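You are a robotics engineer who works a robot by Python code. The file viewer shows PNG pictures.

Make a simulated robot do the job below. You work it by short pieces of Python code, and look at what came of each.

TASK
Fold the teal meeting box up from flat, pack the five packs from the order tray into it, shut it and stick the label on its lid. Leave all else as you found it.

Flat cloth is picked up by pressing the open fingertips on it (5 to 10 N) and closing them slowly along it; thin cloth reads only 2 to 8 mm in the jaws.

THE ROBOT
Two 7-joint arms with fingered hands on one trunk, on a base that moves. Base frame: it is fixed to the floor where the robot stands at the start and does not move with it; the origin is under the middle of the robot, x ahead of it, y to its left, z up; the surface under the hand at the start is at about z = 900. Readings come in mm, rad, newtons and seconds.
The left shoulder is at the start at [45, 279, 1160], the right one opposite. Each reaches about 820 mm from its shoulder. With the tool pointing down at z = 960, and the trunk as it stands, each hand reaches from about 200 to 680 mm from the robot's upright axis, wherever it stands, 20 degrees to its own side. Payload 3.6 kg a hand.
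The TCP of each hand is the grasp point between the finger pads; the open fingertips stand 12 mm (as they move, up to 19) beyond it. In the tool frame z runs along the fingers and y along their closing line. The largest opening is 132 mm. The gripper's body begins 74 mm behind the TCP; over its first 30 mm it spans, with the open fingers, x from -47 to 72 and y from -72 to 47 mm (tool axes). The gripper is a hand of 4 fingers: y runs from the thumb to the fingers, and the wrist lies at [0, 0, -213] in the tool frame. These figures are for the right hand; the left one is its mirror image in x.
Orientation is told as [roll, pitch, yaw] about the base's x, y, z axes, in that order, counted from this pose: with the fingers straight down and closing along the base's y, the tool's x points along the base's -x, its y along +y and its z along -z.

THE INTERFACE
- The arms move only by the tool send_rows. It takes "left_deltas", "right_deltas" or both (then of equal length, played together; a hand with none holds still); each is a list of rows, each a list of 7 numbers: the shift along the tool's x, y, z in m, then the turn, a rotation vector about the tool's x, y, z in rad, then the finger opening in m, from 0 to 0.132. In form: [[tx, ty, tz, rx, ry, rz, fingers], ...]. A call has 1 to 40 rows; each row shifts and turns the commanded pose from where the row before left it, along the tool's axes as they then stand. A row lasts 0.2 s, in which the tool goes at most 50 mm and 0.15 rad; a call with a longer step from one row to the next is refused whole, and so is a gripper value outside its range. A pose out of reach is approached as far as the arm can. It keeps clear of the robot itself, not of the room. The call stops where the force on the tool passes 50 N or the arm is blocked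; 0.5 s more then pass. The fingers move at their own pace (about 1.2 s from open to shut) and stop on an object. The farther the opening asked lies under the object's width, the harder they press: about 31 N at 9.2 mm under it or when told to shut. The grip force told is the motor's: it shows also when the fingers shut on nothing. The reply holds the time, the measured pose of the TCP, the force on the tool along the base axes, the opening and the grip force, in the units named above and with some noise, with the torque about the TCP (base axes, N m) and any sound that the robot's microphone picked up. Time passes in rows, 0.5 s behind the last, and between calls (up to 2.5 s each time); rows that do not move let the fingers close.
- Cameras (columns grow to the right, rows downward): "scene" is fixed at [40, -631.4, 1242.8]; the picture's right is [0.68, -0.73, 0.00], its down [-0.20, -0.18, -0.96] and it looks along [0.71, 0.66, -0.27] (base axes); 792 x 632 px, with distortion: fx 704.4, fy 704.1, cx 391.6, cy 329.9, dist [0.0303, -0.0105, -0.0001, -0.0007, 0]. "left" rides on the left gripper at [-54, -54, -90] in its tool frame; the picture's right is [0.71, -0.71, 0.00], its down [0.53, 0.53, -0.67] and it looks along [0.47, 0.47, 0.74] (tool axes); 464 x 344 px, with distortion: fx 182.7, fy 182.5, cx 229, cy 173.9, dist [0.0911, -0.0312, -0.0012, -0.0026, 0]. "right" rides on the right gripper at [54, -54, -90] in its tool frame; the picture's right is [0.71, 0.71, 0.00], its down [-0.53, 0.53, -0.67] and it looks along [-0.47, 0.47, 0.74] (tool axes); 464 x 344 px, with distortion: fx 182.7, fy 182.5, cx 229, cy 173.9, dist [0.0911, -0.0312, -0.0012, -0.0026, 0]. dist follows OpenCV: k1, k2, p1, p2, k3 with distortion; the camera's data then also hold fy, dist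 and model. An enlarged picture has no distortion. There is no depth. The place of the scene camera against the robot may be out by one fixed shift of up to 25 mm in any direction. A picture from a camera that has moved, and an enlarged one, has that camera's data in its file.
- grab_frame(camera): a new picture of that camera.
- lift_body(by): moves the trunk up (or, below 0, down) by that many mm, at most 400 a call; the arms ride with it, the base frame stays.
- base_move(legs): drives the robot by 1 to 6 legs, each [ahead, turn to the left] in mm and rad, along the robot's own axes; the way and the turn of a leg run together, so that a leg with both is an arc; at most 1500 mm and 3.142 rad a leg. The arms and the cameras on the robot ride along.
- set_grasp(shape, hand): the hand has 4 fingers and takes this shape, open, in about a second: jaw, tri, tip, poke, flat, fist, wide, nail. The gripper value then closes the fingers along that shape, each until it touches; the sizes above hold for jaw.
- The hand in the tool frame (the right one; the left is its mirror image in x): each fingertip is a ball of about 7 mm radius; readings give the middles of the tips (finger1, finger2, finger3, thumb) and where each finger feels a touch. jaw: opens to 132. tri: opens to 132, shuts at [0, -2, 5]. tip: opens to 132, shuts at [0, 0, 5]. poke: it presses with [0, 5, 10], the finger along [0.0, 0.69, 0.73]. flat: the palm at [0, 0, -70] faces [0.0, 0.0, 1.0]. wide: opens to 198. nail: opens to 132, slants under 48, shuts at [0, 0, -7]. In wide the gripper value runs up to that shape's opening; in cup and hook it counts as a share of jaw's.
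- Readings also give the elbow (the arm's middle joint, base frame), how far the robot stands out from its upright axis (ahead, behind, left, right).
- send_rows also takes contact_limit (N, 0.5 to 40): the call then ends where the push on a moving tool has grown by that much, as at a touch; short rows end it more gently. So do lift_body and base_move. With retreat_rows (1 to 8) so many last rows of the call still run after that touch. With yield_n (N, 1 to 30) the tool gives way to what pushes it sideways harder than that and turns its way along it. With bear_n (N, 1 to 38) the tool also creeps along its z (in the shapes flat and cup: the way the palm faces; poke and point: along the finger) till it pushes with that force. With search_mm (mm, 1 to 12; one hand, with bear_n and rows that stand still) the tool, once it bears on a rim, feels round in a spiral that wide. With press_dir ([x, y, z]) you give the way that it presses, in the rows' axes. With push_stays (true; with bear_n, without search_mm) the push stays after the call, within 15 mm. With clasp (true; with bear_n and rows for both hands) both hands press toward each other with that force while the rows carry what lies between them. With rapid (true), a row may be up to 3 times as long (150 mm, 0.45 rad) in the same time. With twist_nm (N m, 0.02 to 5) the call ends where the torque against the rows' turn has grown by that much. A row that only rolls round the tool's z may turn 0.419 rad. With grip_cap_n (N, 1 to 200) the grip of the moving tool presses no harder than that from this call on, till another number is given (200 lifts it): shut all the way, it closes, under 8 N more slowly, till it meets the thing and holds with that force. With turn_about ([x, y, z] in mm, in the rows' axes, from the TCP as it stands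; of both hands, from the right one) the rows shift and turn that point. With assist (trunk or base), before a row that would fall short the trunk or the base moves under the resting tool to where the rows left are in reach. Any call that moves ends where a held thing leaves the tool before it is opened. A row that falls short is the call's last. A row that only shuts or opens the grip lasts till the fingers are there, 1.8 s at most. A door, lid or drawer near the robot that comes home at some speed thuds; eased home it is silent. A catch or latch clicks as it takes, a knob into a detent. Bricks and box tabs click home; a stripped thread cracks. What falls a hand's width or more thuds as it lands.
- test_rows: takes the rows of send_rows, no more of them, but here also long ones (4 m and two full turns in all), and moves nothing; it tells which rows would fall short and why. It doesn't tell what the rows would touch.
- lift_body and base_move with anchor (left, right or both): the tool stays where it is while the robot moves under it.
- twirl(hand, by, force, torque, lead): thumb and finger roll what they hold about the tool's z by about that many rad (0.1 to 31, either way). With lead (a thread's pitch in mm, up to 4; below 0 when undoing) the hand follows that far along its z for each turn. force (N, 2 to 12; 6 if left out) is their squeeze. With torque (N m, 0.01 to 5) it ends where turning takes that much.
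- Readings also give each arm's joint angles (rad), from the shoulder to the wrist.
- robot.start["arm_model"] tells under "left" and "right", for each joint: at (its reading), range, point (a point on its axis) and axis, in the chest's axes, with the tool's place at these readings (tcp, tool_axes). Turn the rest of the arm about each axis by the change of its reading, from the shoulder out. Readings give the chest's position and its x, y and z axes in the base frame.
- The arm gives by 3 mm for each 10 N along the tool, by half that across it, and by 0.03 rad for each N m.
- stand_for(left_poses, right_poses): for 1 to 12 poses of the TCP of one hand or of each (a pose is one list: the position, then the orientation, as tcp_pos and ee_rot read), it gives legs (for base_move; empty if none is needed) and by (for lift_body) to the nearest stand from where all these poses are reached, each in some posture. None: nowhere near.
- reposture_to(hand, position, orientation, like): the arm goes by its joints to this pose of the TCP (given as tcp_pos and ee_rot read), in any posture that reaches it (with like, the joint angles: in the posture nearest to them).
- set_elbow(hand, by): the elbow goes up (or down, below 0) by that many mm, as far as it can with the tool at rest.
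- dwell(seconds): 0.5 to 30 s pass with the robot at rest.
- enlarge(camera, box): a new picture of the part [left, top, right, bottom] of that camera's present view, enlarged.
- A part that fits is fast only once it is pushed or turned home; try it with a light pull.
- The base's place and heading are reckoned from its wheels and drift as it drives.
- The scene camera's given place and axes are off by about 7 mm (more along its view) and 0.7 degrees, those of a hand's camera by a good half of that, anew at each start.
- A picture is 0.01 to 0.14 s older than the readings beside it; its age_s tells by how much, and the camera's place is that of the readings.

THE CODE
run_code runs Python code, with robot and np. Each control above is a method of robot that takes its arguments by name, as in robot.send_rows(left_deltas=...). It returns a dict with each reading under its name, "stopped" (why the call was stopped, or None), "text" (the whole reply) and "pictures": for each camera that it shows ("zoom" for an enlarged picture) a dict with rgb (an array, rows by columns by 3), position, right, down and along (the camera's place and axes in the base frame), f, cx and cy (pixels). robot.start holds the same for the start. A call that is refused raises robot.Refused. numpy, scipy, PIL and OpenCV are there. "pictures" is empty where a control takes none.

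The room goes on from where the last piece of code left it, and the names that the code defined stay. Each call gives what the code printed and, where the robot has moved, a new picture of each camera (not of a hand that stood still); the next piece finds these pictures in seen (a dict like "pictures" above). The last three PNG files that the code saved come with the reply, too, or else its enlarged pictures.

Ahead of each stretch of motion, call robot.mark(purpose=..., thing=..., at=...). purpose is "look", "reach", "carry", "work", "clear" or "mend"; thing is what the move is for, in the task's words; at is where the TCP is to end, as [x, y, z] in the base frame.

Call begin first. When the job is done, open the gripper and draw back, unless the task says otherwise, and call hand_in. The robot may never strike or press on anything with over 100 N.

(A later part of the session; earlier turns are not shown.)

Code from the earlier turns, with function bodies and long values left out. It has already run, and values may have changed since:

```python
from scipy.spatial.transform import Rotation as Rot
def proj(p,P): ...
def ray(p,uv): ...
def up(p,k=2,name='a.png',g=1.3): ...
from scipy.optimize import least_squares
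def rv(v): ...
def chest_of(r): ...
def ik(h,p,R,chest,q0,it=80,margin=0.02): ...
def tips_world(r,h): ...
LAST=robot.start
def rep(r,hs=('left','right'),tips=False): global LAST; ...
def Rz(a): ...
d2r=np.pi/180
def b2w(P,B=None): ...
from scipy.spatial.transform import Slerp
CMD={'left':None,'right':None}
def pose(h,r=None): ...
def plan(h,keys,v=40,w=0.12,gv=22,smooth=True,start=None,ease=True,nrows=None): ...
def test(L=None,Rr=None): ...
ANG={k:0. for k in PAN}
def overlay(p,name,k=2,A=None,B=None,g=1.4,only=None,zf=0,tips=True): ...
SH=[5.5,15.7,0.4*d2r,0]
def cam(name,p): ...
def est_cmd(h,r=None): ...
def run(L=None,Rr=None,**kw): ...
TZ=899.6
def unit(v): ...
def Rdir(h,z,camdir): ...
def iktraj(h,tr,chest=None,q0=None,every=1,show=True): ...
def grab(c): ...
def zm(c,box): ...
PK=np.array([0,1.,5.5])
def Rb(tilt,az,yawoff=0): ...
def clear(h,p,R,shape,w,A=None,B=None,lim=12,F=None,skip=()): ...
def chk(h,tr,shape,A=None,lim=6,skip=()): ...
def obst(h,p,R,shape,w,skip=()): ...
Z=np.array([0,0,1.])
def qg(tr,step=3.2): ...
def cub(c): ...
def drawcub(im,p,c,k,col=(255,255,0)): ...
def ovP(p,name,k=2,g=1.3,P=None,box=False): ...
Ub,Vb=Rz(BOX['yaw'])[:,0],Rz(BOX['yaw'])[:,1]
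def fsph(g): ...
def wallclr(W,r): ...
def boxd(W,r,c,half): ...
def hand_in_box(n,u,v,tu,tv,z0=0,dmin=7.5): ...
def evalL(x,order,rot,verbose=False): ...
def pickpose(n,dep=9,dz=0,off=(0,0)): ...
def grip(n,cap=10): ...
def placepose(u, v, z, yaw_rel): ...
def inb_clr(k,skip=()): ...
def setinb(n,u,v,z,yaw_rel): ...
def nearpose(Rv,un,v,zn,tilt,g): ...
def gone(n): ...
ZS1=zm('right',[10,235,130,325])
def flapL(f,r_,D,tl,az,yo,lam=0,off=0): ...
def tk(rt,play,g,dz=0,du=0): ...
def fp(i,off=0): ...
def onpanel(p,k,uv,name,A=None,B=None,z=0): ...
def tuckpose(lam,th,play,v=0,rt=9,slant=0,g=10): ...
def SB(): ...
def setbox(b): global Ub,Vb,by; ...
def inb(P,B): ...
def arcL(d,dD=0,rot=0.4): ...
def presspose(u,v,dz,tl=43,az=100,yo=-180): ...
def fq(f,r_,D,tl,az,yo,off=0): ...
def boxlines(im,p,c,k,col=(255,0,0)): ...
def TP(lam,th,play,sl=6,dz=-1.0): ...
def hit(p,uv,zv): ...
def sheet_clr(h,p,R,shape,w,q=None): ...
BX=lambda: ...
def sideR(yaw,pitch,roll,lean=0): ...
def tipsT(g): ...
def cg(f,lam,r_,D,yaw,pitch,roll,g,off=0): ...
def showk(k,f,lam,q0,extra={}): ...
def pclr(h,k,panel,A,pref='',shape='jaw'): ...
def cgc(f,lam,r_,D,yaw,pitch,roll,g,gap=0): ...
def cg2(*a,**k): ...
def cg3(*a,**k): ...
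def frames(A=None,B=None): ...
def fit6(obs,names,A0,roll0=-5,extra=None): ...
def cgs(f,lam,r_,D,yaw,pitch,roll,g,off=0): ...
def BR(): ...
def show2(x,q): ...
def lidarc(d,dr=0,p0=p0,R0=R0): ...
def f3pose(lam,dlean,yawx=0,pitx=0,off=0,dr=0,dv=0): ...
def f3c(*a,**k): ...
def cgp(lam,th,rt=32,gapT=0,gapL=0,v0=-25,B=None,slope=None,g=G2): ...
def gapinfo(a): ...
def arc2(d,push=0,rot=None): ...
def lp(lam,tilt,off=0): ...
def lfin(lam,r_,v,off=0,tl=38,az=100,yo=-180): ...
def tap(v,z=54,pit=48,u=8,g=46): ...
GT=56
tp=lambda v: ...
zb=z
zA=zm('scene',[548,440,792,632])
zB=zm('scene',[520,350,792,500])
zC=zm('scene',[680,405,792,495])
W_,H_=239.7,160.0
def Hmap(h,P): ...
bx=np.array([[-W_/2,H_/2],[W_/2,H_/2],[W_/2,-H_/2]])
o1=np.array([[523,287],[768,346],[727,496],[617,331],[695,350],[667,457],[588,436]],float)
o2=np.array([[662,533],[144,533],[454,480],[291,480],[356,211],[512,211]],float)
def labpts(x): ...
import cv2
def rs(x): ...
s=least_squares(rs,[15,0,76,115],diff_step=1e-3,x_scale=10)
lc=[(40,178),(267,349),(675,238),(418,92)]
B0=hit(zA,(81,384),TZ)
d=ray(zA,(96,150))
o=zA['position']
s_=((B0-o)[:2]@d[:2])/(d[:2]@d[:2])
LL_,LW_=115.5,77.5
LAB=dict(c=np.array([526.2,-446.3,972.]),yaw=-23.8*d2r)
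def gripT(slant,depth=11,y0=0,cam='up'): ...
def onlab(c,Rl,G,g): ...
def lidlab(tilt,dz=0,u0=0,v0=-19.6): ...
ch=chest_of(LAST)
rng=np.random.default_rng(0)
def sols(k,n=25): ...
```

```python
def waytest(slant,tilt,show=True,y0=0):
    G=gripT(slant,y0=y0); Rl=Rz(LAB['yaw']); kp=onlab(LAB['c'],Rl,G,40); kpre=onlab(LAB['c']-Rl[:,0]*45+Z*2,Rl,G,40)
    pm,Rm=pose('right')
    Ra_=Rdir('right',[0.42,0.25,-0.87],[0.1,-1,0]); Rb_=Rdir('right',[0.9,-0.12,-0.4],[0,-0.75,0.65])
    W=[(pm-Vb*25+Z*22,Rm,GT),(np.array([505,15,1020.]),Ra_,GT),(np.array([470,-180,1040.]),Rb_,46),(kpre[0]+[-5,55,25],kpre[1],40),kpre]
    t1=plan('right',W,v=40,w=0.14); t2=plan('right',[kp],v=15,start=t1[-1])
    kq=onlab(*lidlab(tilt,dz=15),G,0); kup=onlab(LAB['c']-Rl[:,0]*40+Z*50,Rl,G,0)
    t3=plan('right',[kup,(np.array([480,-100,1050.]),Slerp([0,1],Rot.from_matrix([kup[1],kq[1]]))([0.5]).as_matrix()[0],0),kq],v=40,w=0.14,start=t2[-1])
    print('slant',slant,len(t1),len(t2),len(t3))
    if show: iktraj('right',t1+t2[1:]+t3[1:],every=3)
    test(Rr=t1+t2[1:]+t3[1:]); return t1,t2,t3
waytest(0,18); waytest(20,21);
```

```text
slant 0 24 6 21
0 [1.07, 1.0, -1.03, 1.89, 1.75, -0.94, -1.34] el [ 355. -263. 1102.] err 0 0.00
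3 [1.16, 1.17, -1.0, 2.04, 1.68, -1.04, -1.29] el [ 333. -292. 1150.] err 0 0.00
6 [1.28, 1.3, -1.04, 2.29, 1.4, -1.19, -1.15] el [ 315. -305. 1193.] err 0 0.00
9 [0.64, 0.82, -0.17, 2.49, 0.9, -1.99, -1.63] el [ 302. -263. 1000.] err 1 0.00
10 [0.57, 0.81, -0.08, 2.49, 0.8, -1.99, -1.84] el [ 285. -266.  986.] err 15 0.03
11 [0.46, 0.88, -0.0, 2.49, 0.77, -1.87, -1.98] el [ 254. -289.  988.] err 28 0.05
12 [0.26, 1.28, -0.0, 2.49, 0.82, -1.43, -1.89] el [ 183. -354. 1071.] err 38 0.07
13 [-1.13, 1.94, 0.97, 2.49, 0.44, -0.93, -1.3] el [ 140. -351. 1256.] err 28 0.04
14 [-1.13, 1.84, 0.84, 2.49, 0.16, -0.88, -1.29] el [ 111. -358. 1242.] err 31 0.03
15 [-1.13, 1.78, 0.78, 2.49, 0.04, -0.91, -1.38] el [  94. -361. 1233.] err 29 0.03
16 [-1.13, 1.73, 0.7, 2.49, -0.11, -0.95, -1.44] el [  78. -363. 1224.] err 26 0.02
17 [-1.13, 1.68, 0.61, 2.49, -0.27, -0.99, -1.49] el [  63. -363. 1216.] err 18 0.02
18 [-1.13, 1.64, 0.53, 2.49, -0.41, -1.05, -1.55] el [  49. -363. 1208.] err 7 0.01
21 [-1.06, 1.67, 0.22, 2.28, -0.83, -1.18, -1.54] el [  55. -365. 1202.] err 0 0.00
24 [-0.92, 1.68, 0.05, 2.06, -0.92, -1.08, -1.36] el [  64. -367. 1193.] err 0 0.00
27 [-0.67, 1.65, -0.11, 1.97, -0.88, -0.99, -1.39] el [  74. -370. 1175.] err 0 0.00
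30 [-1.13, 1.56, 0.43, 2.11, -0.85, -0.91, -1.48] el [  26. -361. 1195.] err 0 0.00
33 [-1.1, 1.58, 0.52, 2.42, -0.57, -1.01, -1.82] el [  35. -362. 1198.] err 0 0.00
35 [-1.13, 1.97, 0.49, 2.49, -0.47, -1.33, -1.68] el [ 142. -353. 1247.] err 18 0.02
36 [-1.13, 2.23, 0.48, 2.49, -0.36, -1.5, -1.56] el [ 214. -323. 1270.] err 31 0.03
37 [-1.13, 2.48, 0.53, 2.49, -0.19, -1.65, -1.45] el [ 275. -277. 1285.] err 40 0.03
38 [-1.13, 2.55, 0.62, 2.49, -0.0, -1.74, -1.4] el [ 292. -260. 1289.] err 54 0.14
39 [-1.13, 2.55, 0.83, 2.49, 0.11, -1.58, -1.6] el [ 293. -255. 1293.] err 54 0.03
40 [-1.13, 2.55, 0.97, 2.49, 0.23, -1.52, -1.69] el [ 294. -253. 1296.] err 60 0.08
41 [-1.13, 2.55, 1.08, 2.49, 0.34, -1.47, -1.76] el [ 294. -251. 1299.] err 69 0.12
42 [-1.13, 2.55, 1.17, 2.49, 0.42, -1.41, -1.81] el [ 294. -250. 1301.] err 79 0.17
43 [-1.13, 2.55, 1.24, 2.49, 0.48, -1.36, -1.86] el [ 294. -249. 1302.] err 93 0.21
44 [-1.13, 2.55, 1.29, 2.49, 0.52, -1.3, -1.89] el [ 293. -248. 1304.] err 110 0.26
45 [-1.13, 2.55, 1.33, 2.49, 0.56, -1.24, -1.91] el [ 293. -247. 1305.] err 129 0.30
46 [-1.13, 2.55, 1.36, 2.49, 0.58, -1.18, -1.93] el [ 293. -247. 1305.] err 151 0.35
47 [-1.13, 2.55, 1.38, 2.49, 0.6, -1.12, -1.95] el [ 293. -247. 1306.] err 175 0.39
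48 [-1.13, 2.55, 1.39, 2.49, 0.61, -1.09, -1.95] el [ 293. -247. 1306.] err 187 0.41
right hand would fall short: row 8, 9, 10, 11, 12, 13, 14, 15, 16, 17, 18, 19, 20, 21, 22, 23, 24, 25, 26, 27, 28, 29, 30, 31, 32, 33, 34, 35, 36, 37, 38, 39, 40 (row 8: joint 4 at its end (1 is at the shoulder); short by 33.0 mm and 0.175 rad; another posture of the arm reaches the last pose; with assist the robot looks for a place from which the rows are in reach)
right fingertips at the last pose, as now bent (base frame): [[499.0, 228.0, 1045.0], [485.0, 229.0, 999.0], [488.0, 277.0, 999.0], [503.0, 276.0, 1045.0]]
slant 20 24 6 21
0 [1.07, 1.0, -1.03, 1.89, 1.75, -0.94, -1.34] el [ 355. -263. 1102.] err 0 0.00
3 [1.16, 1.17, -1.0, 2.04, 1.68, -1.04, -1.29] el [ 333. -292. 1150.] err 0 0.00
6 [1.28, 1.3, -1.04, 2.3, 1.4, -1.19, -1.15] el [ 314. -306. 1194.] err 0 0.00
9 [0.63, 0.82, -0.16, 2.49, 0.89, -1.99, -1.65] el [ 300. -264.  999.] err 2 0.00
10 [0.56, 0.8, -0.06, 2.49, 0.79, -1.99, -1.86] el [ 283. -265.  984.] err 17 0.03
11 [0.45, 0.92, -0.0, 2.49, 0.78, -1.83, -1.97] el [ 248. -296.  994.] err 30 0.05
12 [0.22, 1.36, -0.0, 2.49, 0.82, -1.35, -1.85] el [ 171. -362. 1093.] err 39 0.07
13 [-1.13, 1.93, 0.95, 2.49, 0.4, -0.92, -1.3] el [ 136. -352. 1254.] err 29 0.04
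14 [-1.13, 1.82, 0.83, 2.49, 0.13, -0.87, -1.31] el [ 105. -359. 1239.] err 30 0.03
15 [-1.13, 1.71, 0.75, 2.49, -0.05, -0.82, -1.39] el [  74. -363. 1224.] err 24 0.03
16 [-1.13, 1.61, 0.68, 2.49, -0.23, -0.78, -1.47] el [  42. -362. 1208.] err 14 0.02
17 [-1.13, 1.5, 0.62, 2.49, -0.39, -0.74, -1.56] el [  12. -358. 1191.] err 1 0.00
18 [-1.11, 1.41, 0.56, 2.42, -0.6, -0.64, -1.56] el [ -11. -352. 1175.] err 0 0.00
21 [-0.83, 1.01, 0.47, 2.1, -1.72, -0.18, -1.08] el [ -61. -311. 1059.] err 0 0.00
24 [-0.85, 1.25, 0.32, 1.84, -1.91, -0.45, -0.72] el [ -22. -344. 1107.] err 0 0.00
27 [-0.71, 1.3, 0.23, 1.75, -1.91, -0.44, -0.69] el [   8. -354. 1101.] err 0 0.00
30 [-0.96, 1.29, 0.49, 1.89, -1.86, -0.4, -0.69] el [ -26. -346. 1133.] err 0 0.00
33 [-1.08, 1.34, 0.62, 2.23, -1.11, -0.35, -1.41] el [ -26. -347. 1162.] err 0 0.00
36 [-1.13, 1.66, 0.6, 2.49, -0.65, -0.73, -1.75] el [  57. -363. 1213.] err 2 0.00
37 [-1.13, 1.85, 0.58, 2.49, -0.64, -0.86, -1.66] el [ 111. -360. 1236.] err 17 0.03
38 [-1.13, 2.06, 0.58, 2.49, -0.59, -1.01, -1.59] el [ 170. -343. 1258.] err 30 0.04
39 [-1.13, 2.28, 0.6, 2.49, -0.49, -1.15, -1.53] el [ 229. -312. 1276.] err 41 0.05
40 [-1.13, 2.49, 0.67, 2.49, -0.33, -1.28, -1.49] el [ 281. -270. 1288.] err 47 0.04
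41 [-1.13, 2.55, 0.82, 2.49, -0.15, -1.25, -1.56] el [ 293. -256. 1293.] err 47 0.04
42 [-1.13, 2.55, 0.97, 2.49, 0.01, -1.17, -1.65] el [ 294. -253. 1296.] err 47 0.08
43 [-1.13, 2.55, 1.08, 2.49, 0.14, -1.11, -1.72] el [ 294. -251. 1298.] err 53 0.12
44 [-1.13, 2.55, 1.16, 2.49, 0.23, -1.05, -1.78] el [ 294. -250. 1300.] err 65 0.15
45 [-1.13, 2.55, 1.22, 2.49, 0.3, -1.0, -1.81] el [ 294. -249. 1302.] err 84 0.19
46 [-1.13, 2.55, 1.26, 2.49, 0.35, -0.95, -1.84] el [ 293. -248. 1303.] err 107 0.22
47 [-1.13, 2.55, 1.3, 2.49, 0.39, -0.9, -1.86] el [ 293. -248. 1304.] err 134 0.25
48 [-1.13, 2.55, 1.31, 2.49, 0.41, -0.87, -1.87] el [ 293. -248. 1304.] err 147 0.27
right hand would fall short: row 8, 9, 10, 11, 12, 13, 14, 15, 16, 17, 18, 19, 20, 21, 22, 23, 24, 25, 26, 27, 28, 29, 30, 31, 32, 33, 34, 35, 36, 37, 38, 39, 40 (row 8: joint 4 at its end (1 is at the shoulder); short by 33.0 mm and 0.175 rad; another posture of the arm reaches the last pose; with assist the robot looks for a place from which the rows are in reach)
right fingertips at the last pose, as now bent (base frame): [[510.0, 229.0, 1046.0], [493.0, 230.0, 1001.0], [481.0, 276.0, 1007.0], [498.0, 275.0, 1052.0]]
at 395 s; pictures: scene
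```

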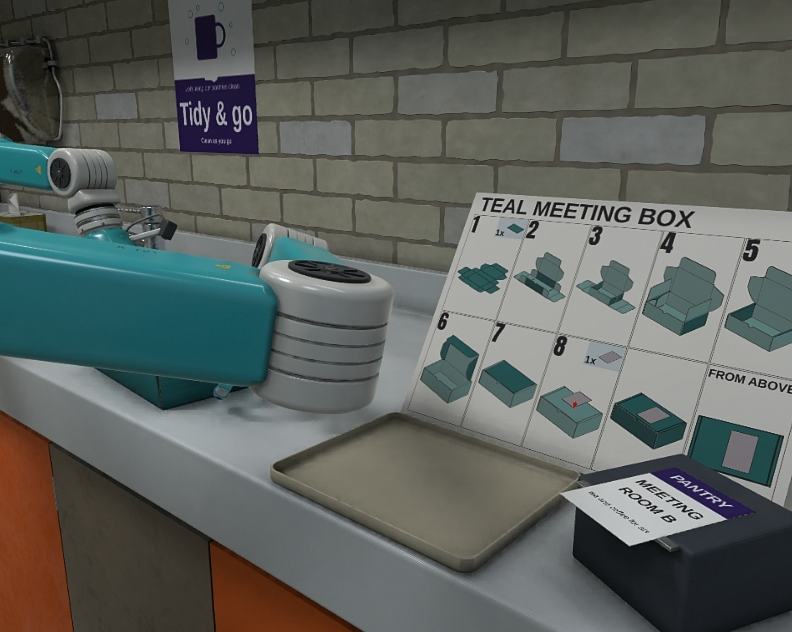

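```python
ch=chest_of(LAST); print(ch)
def moved(back,turn):
    b0=np.array([83.3,223.8,0]); hm=-0.007+turn/2; b1=b0-back*np.array([np.cos(hm),np.sin(hm),0]); Q=Rz(turn)
    return (lambda p: b1+Q@(p-b0)),Q
for back,turn in [(90,-12),(120,-12)]:
    f,Q=moved(back,turn*d2r); ch2=(f(ch[0]),Q@ch[1]) if np.shape(ch[0])==(3,) else (Q@ch[0],f(ch[1]))
    G=gripT(0); Rl=Rz(LAB['yaw']); kp=onlab(LAB['c'],Rl,G,40); kpre=onlab(LAB['c']-Rl[:,0]*45+Z*2,Rl,G,40)
    pm,Rm=pose('right'); st=(f(pm-Vb*25+Z*50),Q@Rm,GT); print('start',st[0])
    Ra_=Rdir('right',[0.62,0.15,-0.75],[0.1,-1,0]); Rb_=Rdir('right',[0.9,-0.25,-0.3],[0,-0.65,0.75])
    W=[(np.array([440,-110,1020.]),Ra_,GT),(np.array([450,-270,1015.]),Rb_,46),kpre]
    t1=plan('right',W,v=40,w=0.14,start=st); t2=plan('right',[kp],v=15,start=t1[-1])
    kq=onlab(*lidlab(18,dz=15),G,0); kup=onlab(LAB['c']-Rl[:,0]*30+Z*50,Rl,G,0)
    t3=plan('right',[kup,(np.array([480,-100,1050.]),Slerp([0,1],Rot.from_matrix([kup[1],kq[1]]))([0.5]).as_matrix()[0],0),kq],v=40,w=0.14,start=t2[-1])
    iktraj('right',t1+t2[1:]+t3[1:],chest=ch2,every=4)
    R=Rb(30,110,-180); iktraj('left',[(b2w((45,-19.6,85))-R@PK,R)],chest=ch2)
```

```text
(array([  91. ,  223.3, 1149. ]), array([[ 1.,  0.,  0.],
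       [-0.,  1., -0.],
       [-0.,  0.,  1.]]))
start [403.2  11.1 994.9]
0 [1.11, 1.09, -0.96, 1.92, 1.86, -1.02, -1.36] el [ 144. -313. 1129.] err 0 0.00
4 [1.21, 1.21, -1.0, 2.01, 1.55, -1.06, -1.44] el [ 127. -325. 1167.] err 0 0.00
8 [1.18, 1.36, -1.05, 2.16, 1.07, -1.02, -1.52] el [  86. -342. 1182.] err 0 0.00
12 [1.03, 1.48, -1.11, 2.22, 0.46, -0.96, -1.58] el [  43. -355. 1178.] err 0 0.00
16 [0.83, 1.54, -1.16, 2.08, -0.18, -0.87, -1.6] el [  11. -361. 1164.] err 0 0.00
20 [0.69, 1.48, -1.21, 1.78, -0.72, -0.87, -1.57] el [   5. -361. 1134.] err 0 0.00
24 [0.75, 1.39, -1.21, 1.62, -0.73, -0.78, -1.57] el [  30. -356. 1119.] err 0 0.00
28 [0.81, 1.56, -1.2, 1.88, -0.53, -0.81, -1.72] el [   3. -362. 1166.] err 0 0.00
32 [0.98, 1.4, -1.23, 2.19, -0.21, -1.12, -2.11] el [  58. -352. 1152.] err 0 0.00
36 [1.14, 1.0, -1.25, 2.27, -0.07, -1.5, -2.31] el [ 166. -296. 1113.] err 0 0.00
40 [1.27, 0.53, -1.28, 2.11, -0.01, -1.74, -2.37] el [ 255. -178. 1088.] err 0 0.00
44 [1.37, 0.09, -1.29, 1.73, 0.03, -1.74, -2.37] el [ 282.  -40. 1080.] err 0 0.00
45 [1.38, 0.04, -1.29, 1.67, 0.03, -1.73, -2.37] el [ 281.  -22. 1080.] err 0 0.00
0 [1.44, 0.93, -1.25, 1.53, -1.42, 1.04, -0.22] el [ 395.  595. 1180.] err 0 0.00
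start [373.3  14.5 994.9]
0 [1.11, 1.09, -0.96, 1.92, 1.86, -1.02, -1.36] el [ 114. -310. 1129.] err 0 0.00
4 [1.23, 1.16, -1.0, 1.93, 1.56, -1.07, -1.48] el [ 110. -314. 1164.] err 0 0.00
8 [1.21, 1.29, -1.07, 2.04, 1.1, -1.01, -1.59] el [  77. -331. 1177.] err 0 0.00
12 [1.07, 1.41, -1.13, 2.1, 0.49, -0.93, -1.63] el [  35. -347. 1171.] err 0 0.00
16 [0.88, 1.46, -1.17, 1.97, -0.14, -0.84, -1.65] el [   4. -354. 1153.] err 0 0.00
20 [0.74, 1.41, -1.21, 1.68, -0.7, -0.82, -1.6] el [  -4. -354. 1122.] err 0 0.00
24 [0.8, 1.32, -1.2, 1.5, -0.72, -0.72, -1.59] el [  23. -346. 1107.] err 0 0.00
28 [0.86, 1.48, -1.21, 1.78, -0.5, -0.77, -1.76] el [  -4. -356. 1154.] err 0 0.00
32 [1.04, 1.34, -1.25, 2.08, -0.19, -1.07, -2.12] el [  49. -342. 1149.] err 0 0.00
36 [1.19, 0.98, -1.28, 2.15, -0.05, -1.42, -2.29] el [ 146. -286. 1121.] err 0 0.00
40 [1.31, 0.54, -1.3, 2.0, 0.02, -1.64, -2.35] el [ 229. -174. 1100.] err 0 0.00
44 [1.41, 0.11, -1.3, 1.64, 0.07, -1.64, -2.36] el [ 255.  -38. 1092.] err 0 0.00
45 [1.42, 0.05, -1.3, 1.58, 0.07, -1.63, -2.36] el [ 254.  -21. 1092.] err 0 0.00
0 [1.45, 0.86, -1.25, 1.36, -1.38, 1.07, -0.33] el [ 372.  578. 1176.] err 0 0.00
at 395 s; pictures: none, as the robot has not moved
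```

```python
pm,Rm=pose('right'); pl_,Rl_=pose('left')
R=Rb(30,105,-180); kLh=(b2w((45,80,135))-R@PK,R,0)
tL=plan('left',[(pl_+Z*14,Rl_,0),kLh],v=22,nrows=7); tR=plan('right',[(pm-Vb*16+Z*10,Rm,GT),(pm-Vb*35+Z*60,Rm,GT)],v=22,nrows=7)
robot.mark(purpose='clear',thing='shut teal meeting box',at=[float(x) for x in kLh[0]])
r=run(L=tL,Rr=tR)
pl0=grab('left')
robot.mark(purpose='reach',thing='label on its dispenser',at=[483.,-427.,972.])
r=robot.base_move(legs=[[-90,-12*d2r]],anchor='left'); rep(r); print([l for l in r['text'].split('\n') if l.startswith(('robot x','chest'))])
for h in('left','right'): CMD[h]=est_cmd(h)
pl=grab('left'); overlay(pl0,'b.png',k=2,g=1.6,only=('base','oL','sL','sR','lid','front')); overlay(pl,'a.png',k=2,g=1.6,only=('base','oL','sL','sR','lid','front'));
```

```text
t 397.3 stopped: None
  left [ 586.8  347.2 1044.8] [-30.    0.2  11.3] F [ 0.   0.6 -0.2] T [0.04, -0.02, 0.04] w 0.0 g 0.0 q [1.5, 1.02, -1.19, 1.7, -1.24, 1.16, -0.41]
  right [ 527.6   80.9 1003. ] [ 32.2 -28.3  32.7] F [-0.5  0.   0.5] T [-0.04, 0.0, -0.01] w 54.9 g 0.1 q [1.13, 1.13, -0.94, 1.94, 1.9, -1.03, -1.36]
   | left joints allow a turn about the tool's z of: [2.618, -4.363]
   | right joints allow a turn about the tool's z of: [5.061, -1.571]
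   err left [-0.2 -0.4  2. ] [0.  0.2 0.3]
   err right [-1.7 -0.2 -1.9] [-0.1 -0.1 -0. ]
t 400.4 stopped: None
  left [ 583.2  343.6 1045.4] [-29.9   0.3  10.7] F [ 0.4 -0.4  0.4] T [0.01, -0.01, -0.01] w 0.0 g 0.0 q [1.44, 1.14, -1.16, 1.53, -1.21, 1.2, -0.49]
  right [ 394.4   -0.9 1003.9] [ 32.5 -28.2  20. ] F [-0.1  0.1 -0.1] T [0.03, 0.04, -0.03] w 54.9 g 0.1 q [1.12, 1.16, -0.94, 1.93, 1.94, -1.03, -1.4]
['robot x, y, heading: [-4.8, 243.7, -0.22]', 'chest position: [-1.1, 242.3, 1143.4]', 'chest axes: [[0.9756, -0.2172, -0.0306], [0.2173, 0.9761, 0.0], [0.0299, -0.0067, 0.9995]]']
at 400 s; pictures: scene, right, left, b.png, a.png
```

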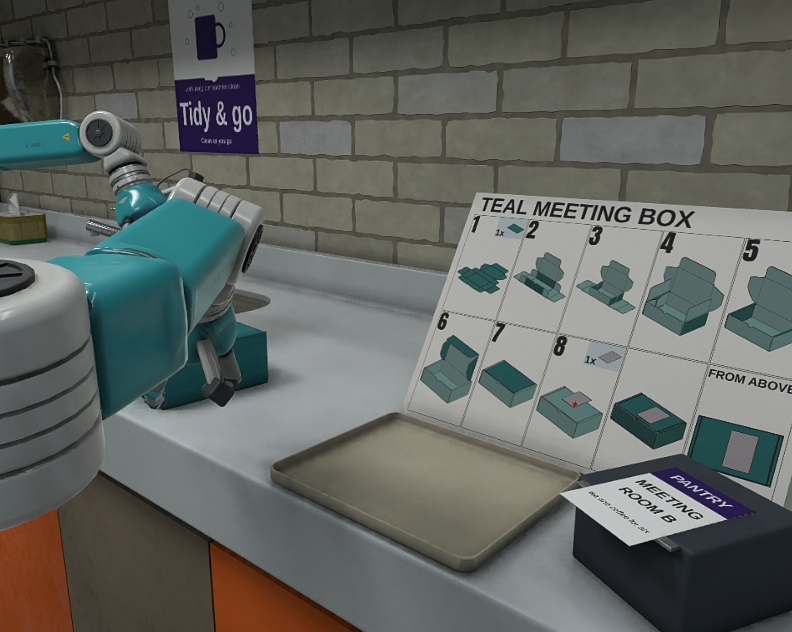

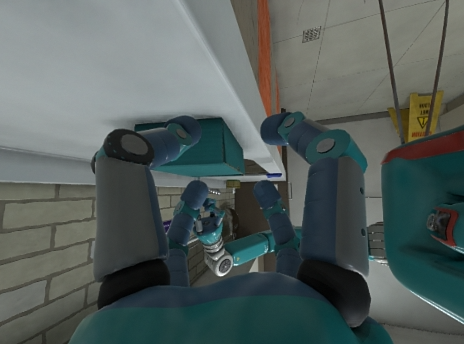

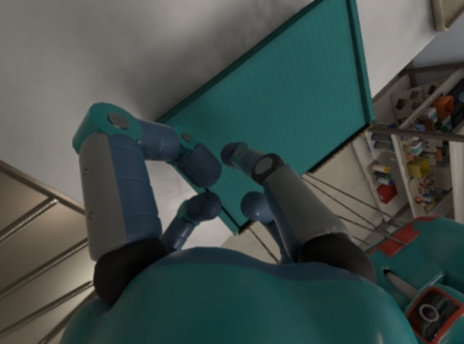

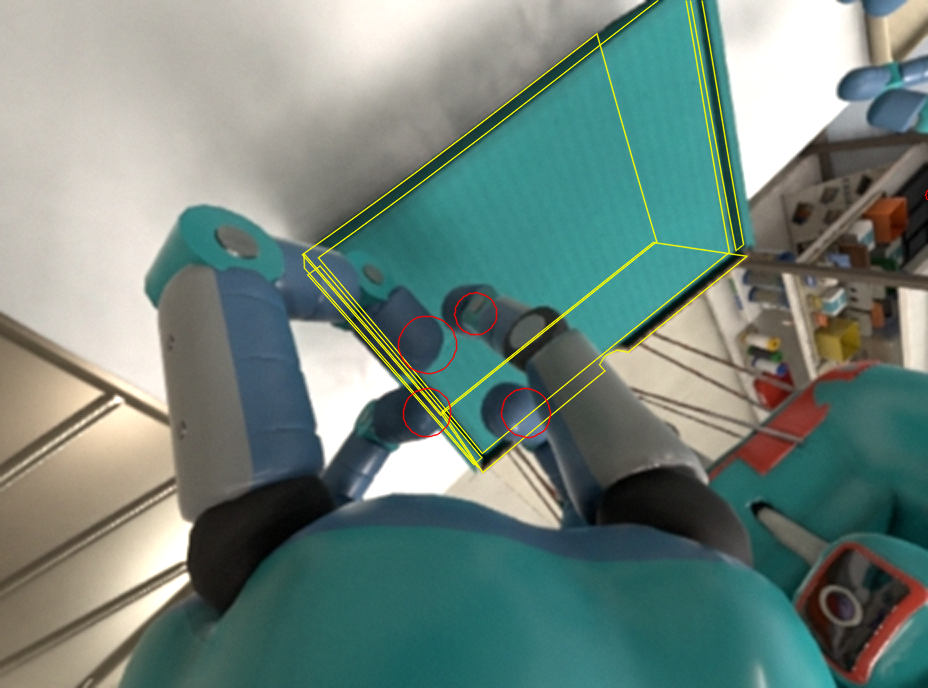

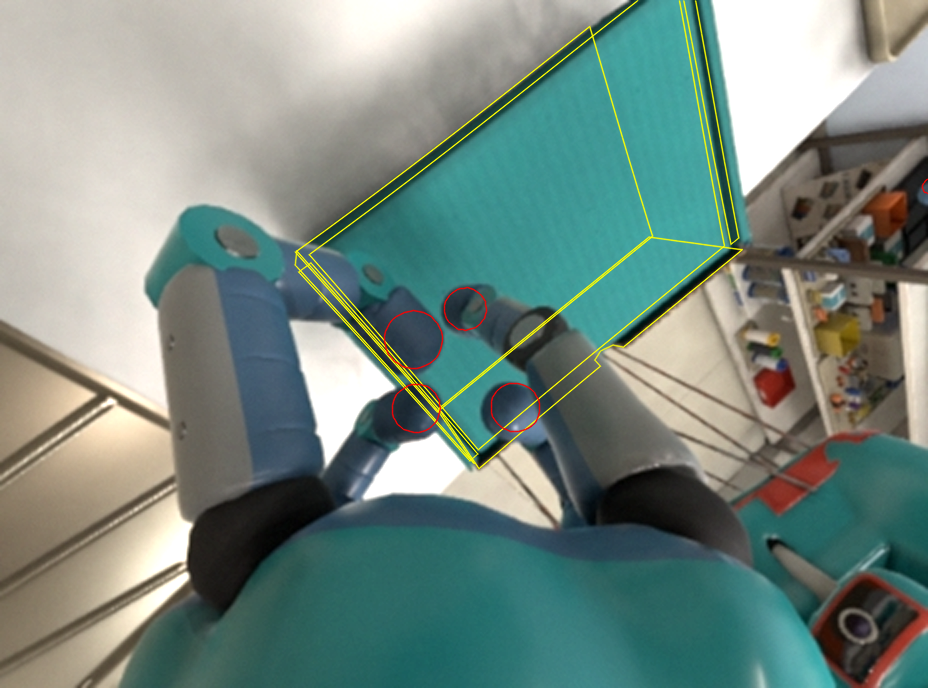

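```python
SL=8; G=gripT(SL); Rl=Rz(LAB['yaw']); kp=onlab(LAB['c'],Rl,G,40); kpre=onlab(LAB['c']-Rl[:,0]*48+Z*3,Rl,G,40)
Ra_=Rdir('right',[0.62,0.15,-0.75],[0.1,-1,0]); Rb_=Rdir('right',[0.92,-0.18,-0.3],[0,-0.65,0.75])
W=[(np.array([425,-115,1018.]),Ra_,GT),(np.array([432,-270,1005.]),Rb_,46),kpre]
t1=qg(plan('right',W,v=36,w=0.13)); print(len(t1),min(obst('right',k[0],k[1],'jaw',k[2]) for k in t1)); chk('right',t1,'jaw',lim=15)
iktraj('right',t1,every=4); t=test(Rr=t1)
if 'every row is in reach' in t['text']:
    robot.mark(purpose='reach',thing='label on its dispenser',at=[float(x) for x in kp[0]])
    r=run(Rr=t1)
    pr=grab('right'); up(pr,2,'a.png',1.3); zA=zm('scene',[480,400,792,632]); up(zA,1,'b.png',1.4)
```

```text
23 (18, 'f3.M', 'tray')
rows 22 
0 [1.12, 1.16, -0.94, 1.92, 1.94, -1.04, -1.4] el [ 125. -313. 1137.] err 0 0.00
4 [1.2, 1.26, -0.98, 2.02, 1.64, -1.05, -1.47] el [ 108. -322. 1167.] err 0 0.00
8 [1.16, 1.4, -1.02, 2.16, 1.2, -0.98, -1.55] el [  69. -336. 1181.] err 0 0.00
12 [1.02, 1.53, -1.06, 2.24, 0.65, -0.87, -1.61] el [  24. -347. 1182.] err 0 0.00
16 [0.75, 1.6, -1.04, 2.14, -0.09, -0.71, -1.5] el [ -13. -351. 1167.] err 0 0.00
20 [0.58, 1.55, -1.03, 1.86, -0.7, -0.66, -1.46] el [ -21. -352. 1140.] err 0 0.00
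22 [0.53, 1.5, -1.02, 1.69, -0.98, -0.65, -1.38] el [ -19. -351. 1123.] err 0 0.00
every row is in reach
right fingertips at the last pose, as now bent (base frame): [[433.0, -430.0, 998.0], [433.0, -430.0, 949.0], [446.0, -384.0, 950.0], [446.0, -384.0, 998.0]]
t 405.2 stopped: None
  right [ 434.2 -403.7  975.4] [-90.   44.9  74.1] F [ 0.2 -0.4 -0.8] T [0.01, 0.0, 0.01] w 39.1 g 0.0 q [0.53, 1.51, -1.0, 1.72, -0.96, -0.66, -1.39]
   | right joints allow a turn about the tool's z of: [6.283, -1.745]
   err right [-0.5  3.   0.4] [ 0.1 -0.  -0.1]
Traceback (most recent call last):
  File "code237", line 9, in <module>
    pr=grab('right'); up(pr,2,'a.png',1.3); zA=zm('scene',[480,400,792,632]); up(zA,1,'b.png',1.4)
                                               ~~^^^^^^^^^^^^^^^^^^^^^^^^^^^
  File "code35", line 3, in zm
    def zm(c,box): return cam(c,robot.enlarge(camera=c,box=[int(b) for b in box])['pictures']['zoom'])
                          ~~~^^^^^^^^^^^^^^^^^^^^^^^^^^^^^^^^^^^^^^^^^^^^^^^^^^^^^^^^^^^^^^^^^^^^^^^^^
  File "code19", line 4, in cam
    return camc(scn(p) if name=='scene' else p,XC[{'left':0,'right':6,'scene':12}[name]:][:6])
                ~~~^^^
  File "code12", line 126, in scn
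    q=corr(p,CS); R=Rz(SH[2]); q['position']=R@(q['position']-B0['c'])+B0['c']+np.array([SH[0],SH[1],SH[3]])
                                                              ~~^^^^^
IndexError: only integers, slices (`:`), ellipsis (`...`), numpy.newaxis (`None`) and integer or boolean arrays are valid indices
at 405 s; pictures: scene, right, a.png
```

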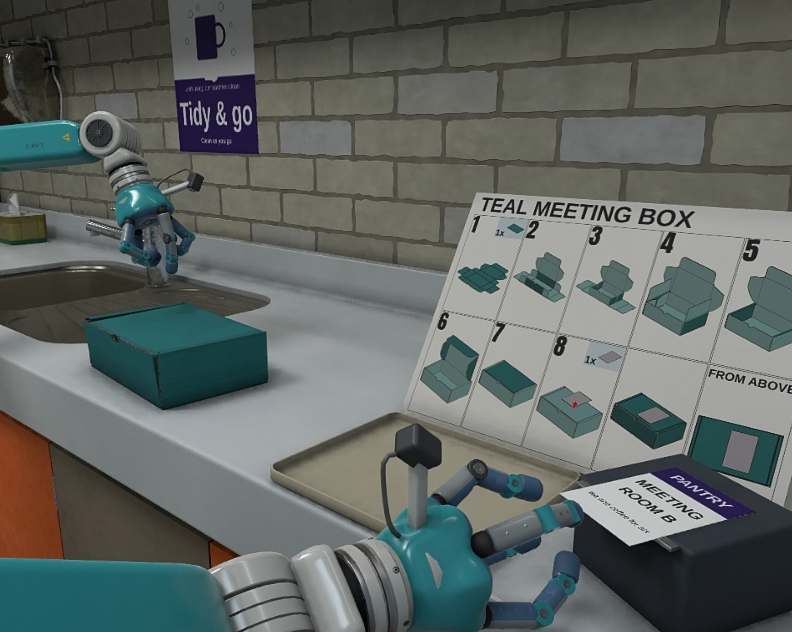

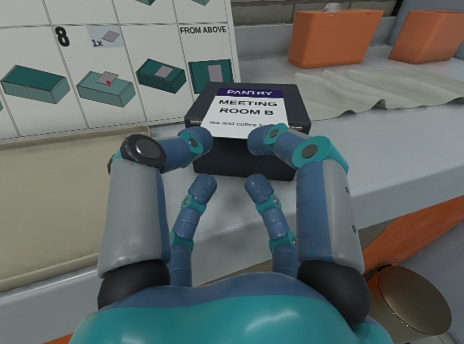

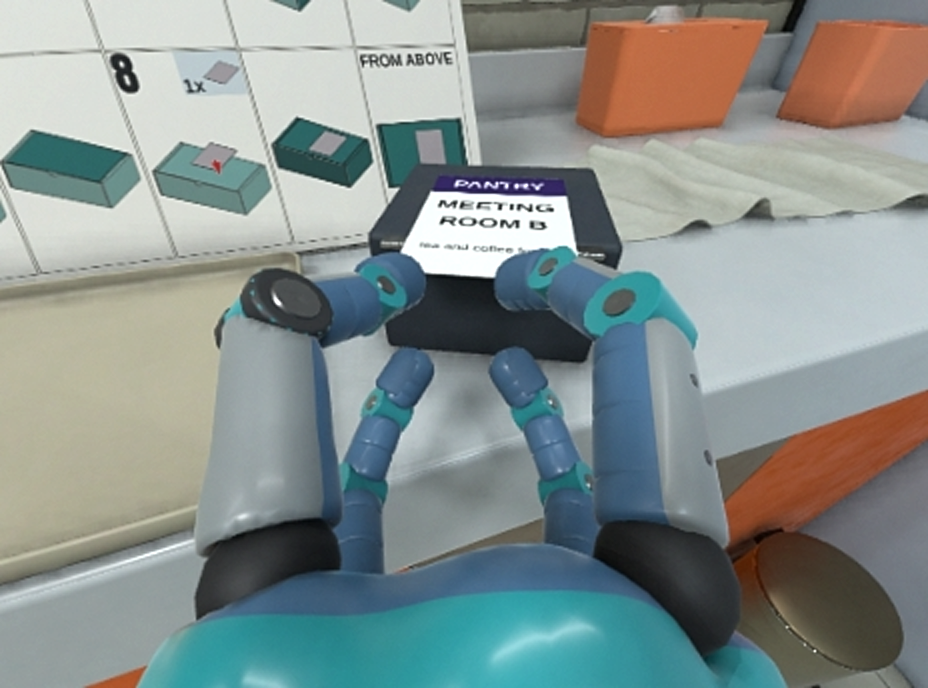

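```python
rawS=robot.grab_frame(camera='scene')['pictures']['scene']
def f_(c):
    global B0
    B0=dict(c=np.array([c[0],c[1],902.5])); return (cam('scene',rawS)['position']-zb['position'])[:2]
s=least_squares(f_,[500,250.],diff_step=1e-2); print(s.x,f_(s.x),SH)
zA=zm('scene',[480,400,792,632]); overlay(zA,'b.png',k=1,only=(),g=1.4)
zr=zm('right',[170,70,330,190]); up(zr,2,'a.png',1.2)
```

```text
[578.  201.5] [-0. -0.] [5.5, 15.7, 0.006981317007977318, 0]
at 405 s; pictures: b.png, a.png
```

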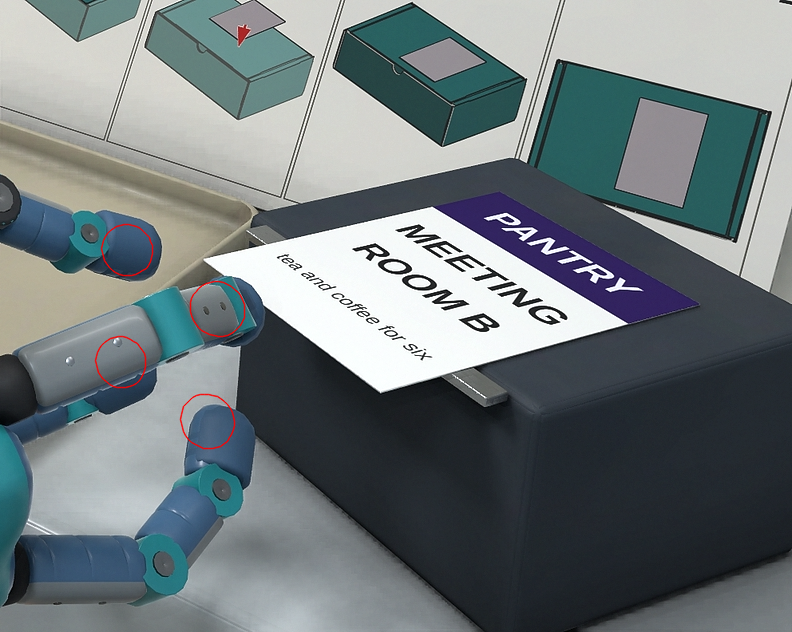

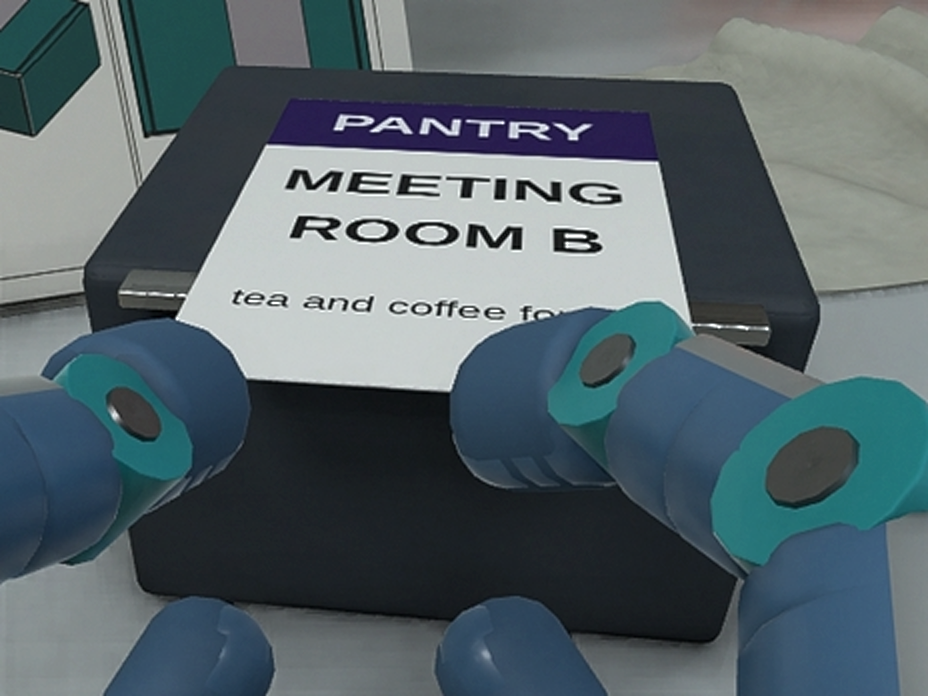

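```python
TRt=np.array(tips_world(LAST,'right'))
tips_obs={3:(135,247),0:(236,311),1:(222,432),2:(131,385)}
for i,uv in tips_obs.items(): print(i,proj(zA,TRt[i]).round(),uv)
def pr2(p,k,W): return (proj(p,W)+0.5)*k-0.5
def lineres(p,k,A,B,uv):
    a,b=pr2(p,k,A),pr2(p,k,B); d=unit(b-a); e=np.array(uv)-a; return d[0]*e[1]-d[1]*e[0]
def labres(x):
    c=x[:3]; Rl=Rz(x[3]); L,Wd,bd=x[4:7]; so=x[7:10]; P=lambda a,b:c+Rl@np.array([a,b,0])
    NL,NR,FR,FL=P(-L/2,Wd/2),P(-L/2,-Wd/2),P(L/2,-Wd/2),P(L/2,Wd/2); BLn,BRn=P(L/2-bd,Wd/2),P(L/2-bd,-Wd/2)
    o=[pr2(zr,2,W)-uv for W,uv in((FL,(290,99)),(FR,(650,113)),(BLn,(266,144)),(BRn,(659,161)))]
    o.append([lineres(zr,2,NL,FL,(178,316)),lineres(zr,2,NR,FR,(689,315)),lineres(zr,2,NL,NR,(248,380)),lineres(zr,2,NL,NR,(450,392))])
    o=[np.array(v)*0.3 for v in o]
    o+=[(pr2(zA,1,W+so)-uv)*0.5 for W,uv in((NL,(204,258)),(NR,(381,392)),(FR,(701,305)),(FL,(499,192)),(BLn,(433,207)),(BRn,(626,324)))]
    o+=[(pr2(zA,1,TRt[i]+so)-tips_obs[i])*0.1 for i in (3,0,1)]
    o.append(so/6); o.append([(L-116)/3,(Wd-77)/2])
    return np.concatenate(o)
s=least_squares(labres,[526,-446,972,-0.415,116,77,22,0,0,0],x_scale=[1,1,1,.01,1,1,1,1,1,1]); print(s.x.round(2),np.degrees(s.x[3])); print(labres(s.x).round(1))
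for uv in [(141,592),(716,641)]:
    d=ray(zr,((uv[0]+.5)/2-.5,(uv[1]+.5)/2-.5)); o=zr['position']; P=o+d*(TZ+2-o[2])/d[2]; print((P-s.x[:3])@Rz(s.x[3]))
for uv in [(121,291),(768,326),(120,306)]:
    d=ray(zr,((uv[0]+.5)/2-.5,(uv[1]+.5)/2-.5)); o=zr['position']; P=o+d*(s.x[2]-1-o[2])/d[2]; print('bar',(P-s.x[:3])@Rz(s.x[3]))
```

```text
3 [127. 249.] (135, 247)
0 [217. 308.] (236, 311)
1 [207. 421.] (222, 432)
2 [120. 362.] (131, 385)
[ 514.9 -446.1  974.9   -0.4  113.9   76.1   27.6    4.    -2.8    1.1] -23.78069221348025
[-0.3  0.1 -0.6  0.  -0.3  0.5 -0.1  0.5  0.1 -0.8  0.7  0.4 -0.1  0.5
 -0.9 -0.2 -0.3 -0.1  0.6  0.  -0.3  0.2  0.8  0.2  0.8 -0.3 -0.2 -0.8
  0.2 -1.7  0.7 -0.5  0.2 -0.7 -0.4]
[-23.9  58.6 -73.3]
[-23.7 -58.6 -73.3]
bar [-32.1  49.5  -1. ]
bar [-31.5 -49.3  -1. ]
bar [-37.   48.3  -1. ]
at 405 s; pictures: none, as the robot has not moved
```

```python
LL_,LW_=114.2,76.2; LAB=dict(c=s.x[:3].copy(),yaw=s.x[3]); SO2=s.x[7:10].copy()
G=gripT(SL,depth=10.5); Rl=Rz(LAB['yaw']); kp=onlab(LAB['c'],Rl,G,28); km=onlab(LAB['c']-Rl[:,0]*20,Rl,G,32)
t2=qg(plan('right',[km,kp],v=10)); chk('right',t2,'jaw',lim=12)
r=run(Rr=t2)
zA=zm('scene',[520,430,720,600]); overlay(zA,'b.png',k=1,only=(),g=1.4); zr=zm('right',[150,70,330,230]); up(zr,2,'a.png',1.2)
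print(((np.array(tips_world(LAST,'right'))-LAB['c'])@Rl).round(1))
```

```text
rows 6 
t 406.9 stopped: None
  right [ 469.3 -428.4  974.5] [-90.2  44.8  74.3] F [-0.2 -0.5  1.2] T [0.0, -0.02, 0.07] w 27.2 g 0.0 q [0.6, 1.41, -0.99, 1.53, -1.03, -0.54, -1.33]
   | right joints allow a turn about the tool's z of: [6.283, -1.92]
   err right [ 1.8 -2.4 -0.4] [ 0.2 -0.2  0.2]
[[-41.1 -16.3  14.7]
 [-41.7 -15.2 -15.3]
 [-46.6  13.1 -15.8]
 [-46.1  13.   14.7]]
at 407 s; pictures: scene, right, b.png, a.png
```

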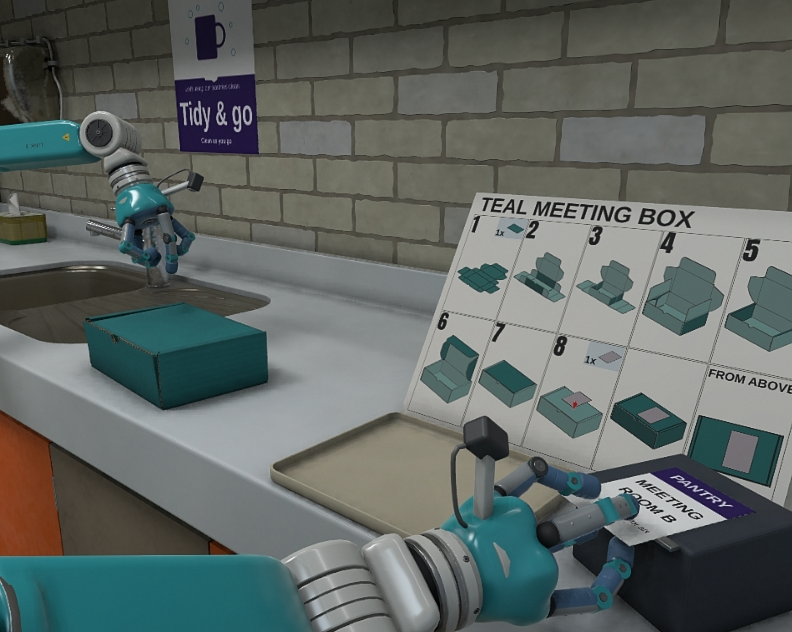

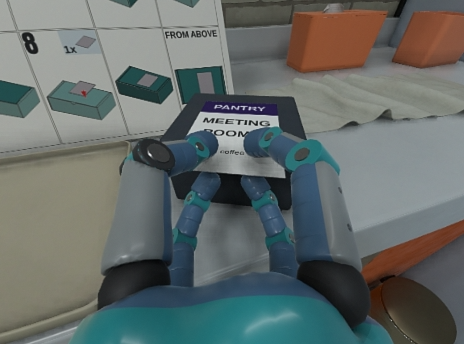

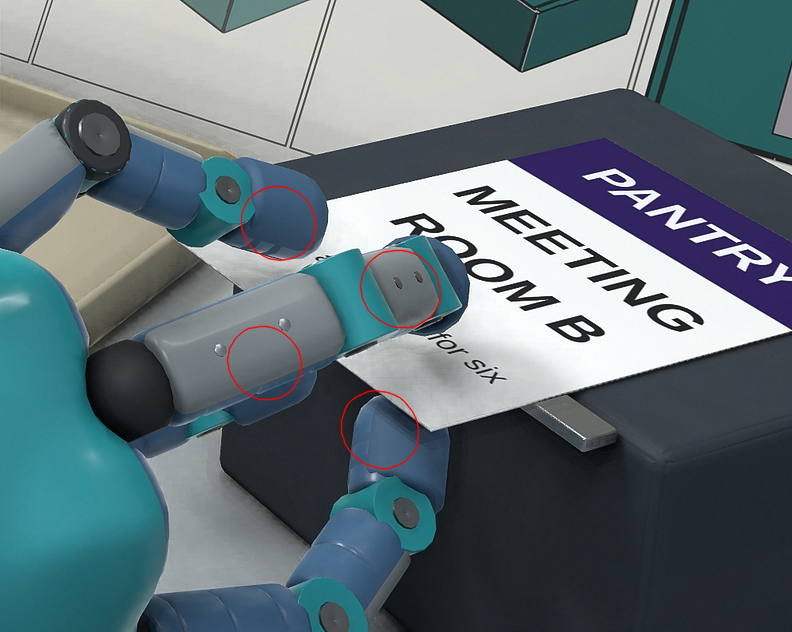

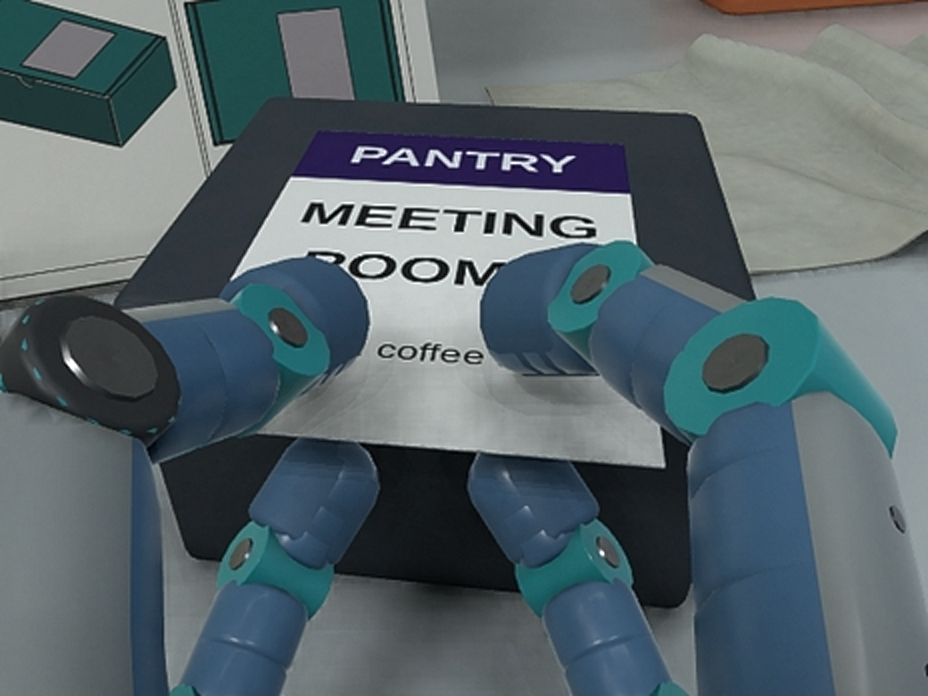

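```python
pc,Rc=CMD['right']; p1=pc-Rl[:,0]*2+Z*0.4
tr=[(pc,Rc,28),(p1,Rc,20),(p1,Rc,14),(p1,Rc,8),(p1,Rc,0),(p1,Rc,0),(p1,Rc,0)]
robot.mark(purpose='reach',thing='label on its dispenser',at=[float(x) for x in p1])
r=run(Rr=tr,grip_cap_n=22)
zA=zm('scene',[520,430,792,600]); up(zA,1,'b.png',1.4); zr=zm('right',[150,70,330,230]); up(zr,2,'a.png',1.2)
print(((np.array(tips_world(LAST,'right'))-LAB['c'])@Rl).round(1))
```

```text
t 409.3 stopped: None
  right [ 466.1 -428.2  975.9] [-90.1  44.8  74.1] F [ 0.3 -1.3  1. ] T [-0.03, 0.01, 0.0] w 15.8 g 21.3 q [0.59, 1.42, -0.99, 1.54, -1.03, -0.55, -1.34]
   | right_touch: [[4.6, 2.1, 4.0], -, [-2.9, -1.2, 1.7], [-1.2, -4.0, 0.6]]
   | right joints allow a turn about the tool's z of: [6.283, -1.745]
   err right [-1.4 -0.6  1. ] [ 0.   0.1 -0.2]
[[-50.2  -8.3   5.6]
 [-50.6  -8.2  -3.9]
 [-51.4   1.4  -3.6]
 [-51.5   1.5   6. ]]
at 409 s; pictures: scene, right, b.png, a.png
```

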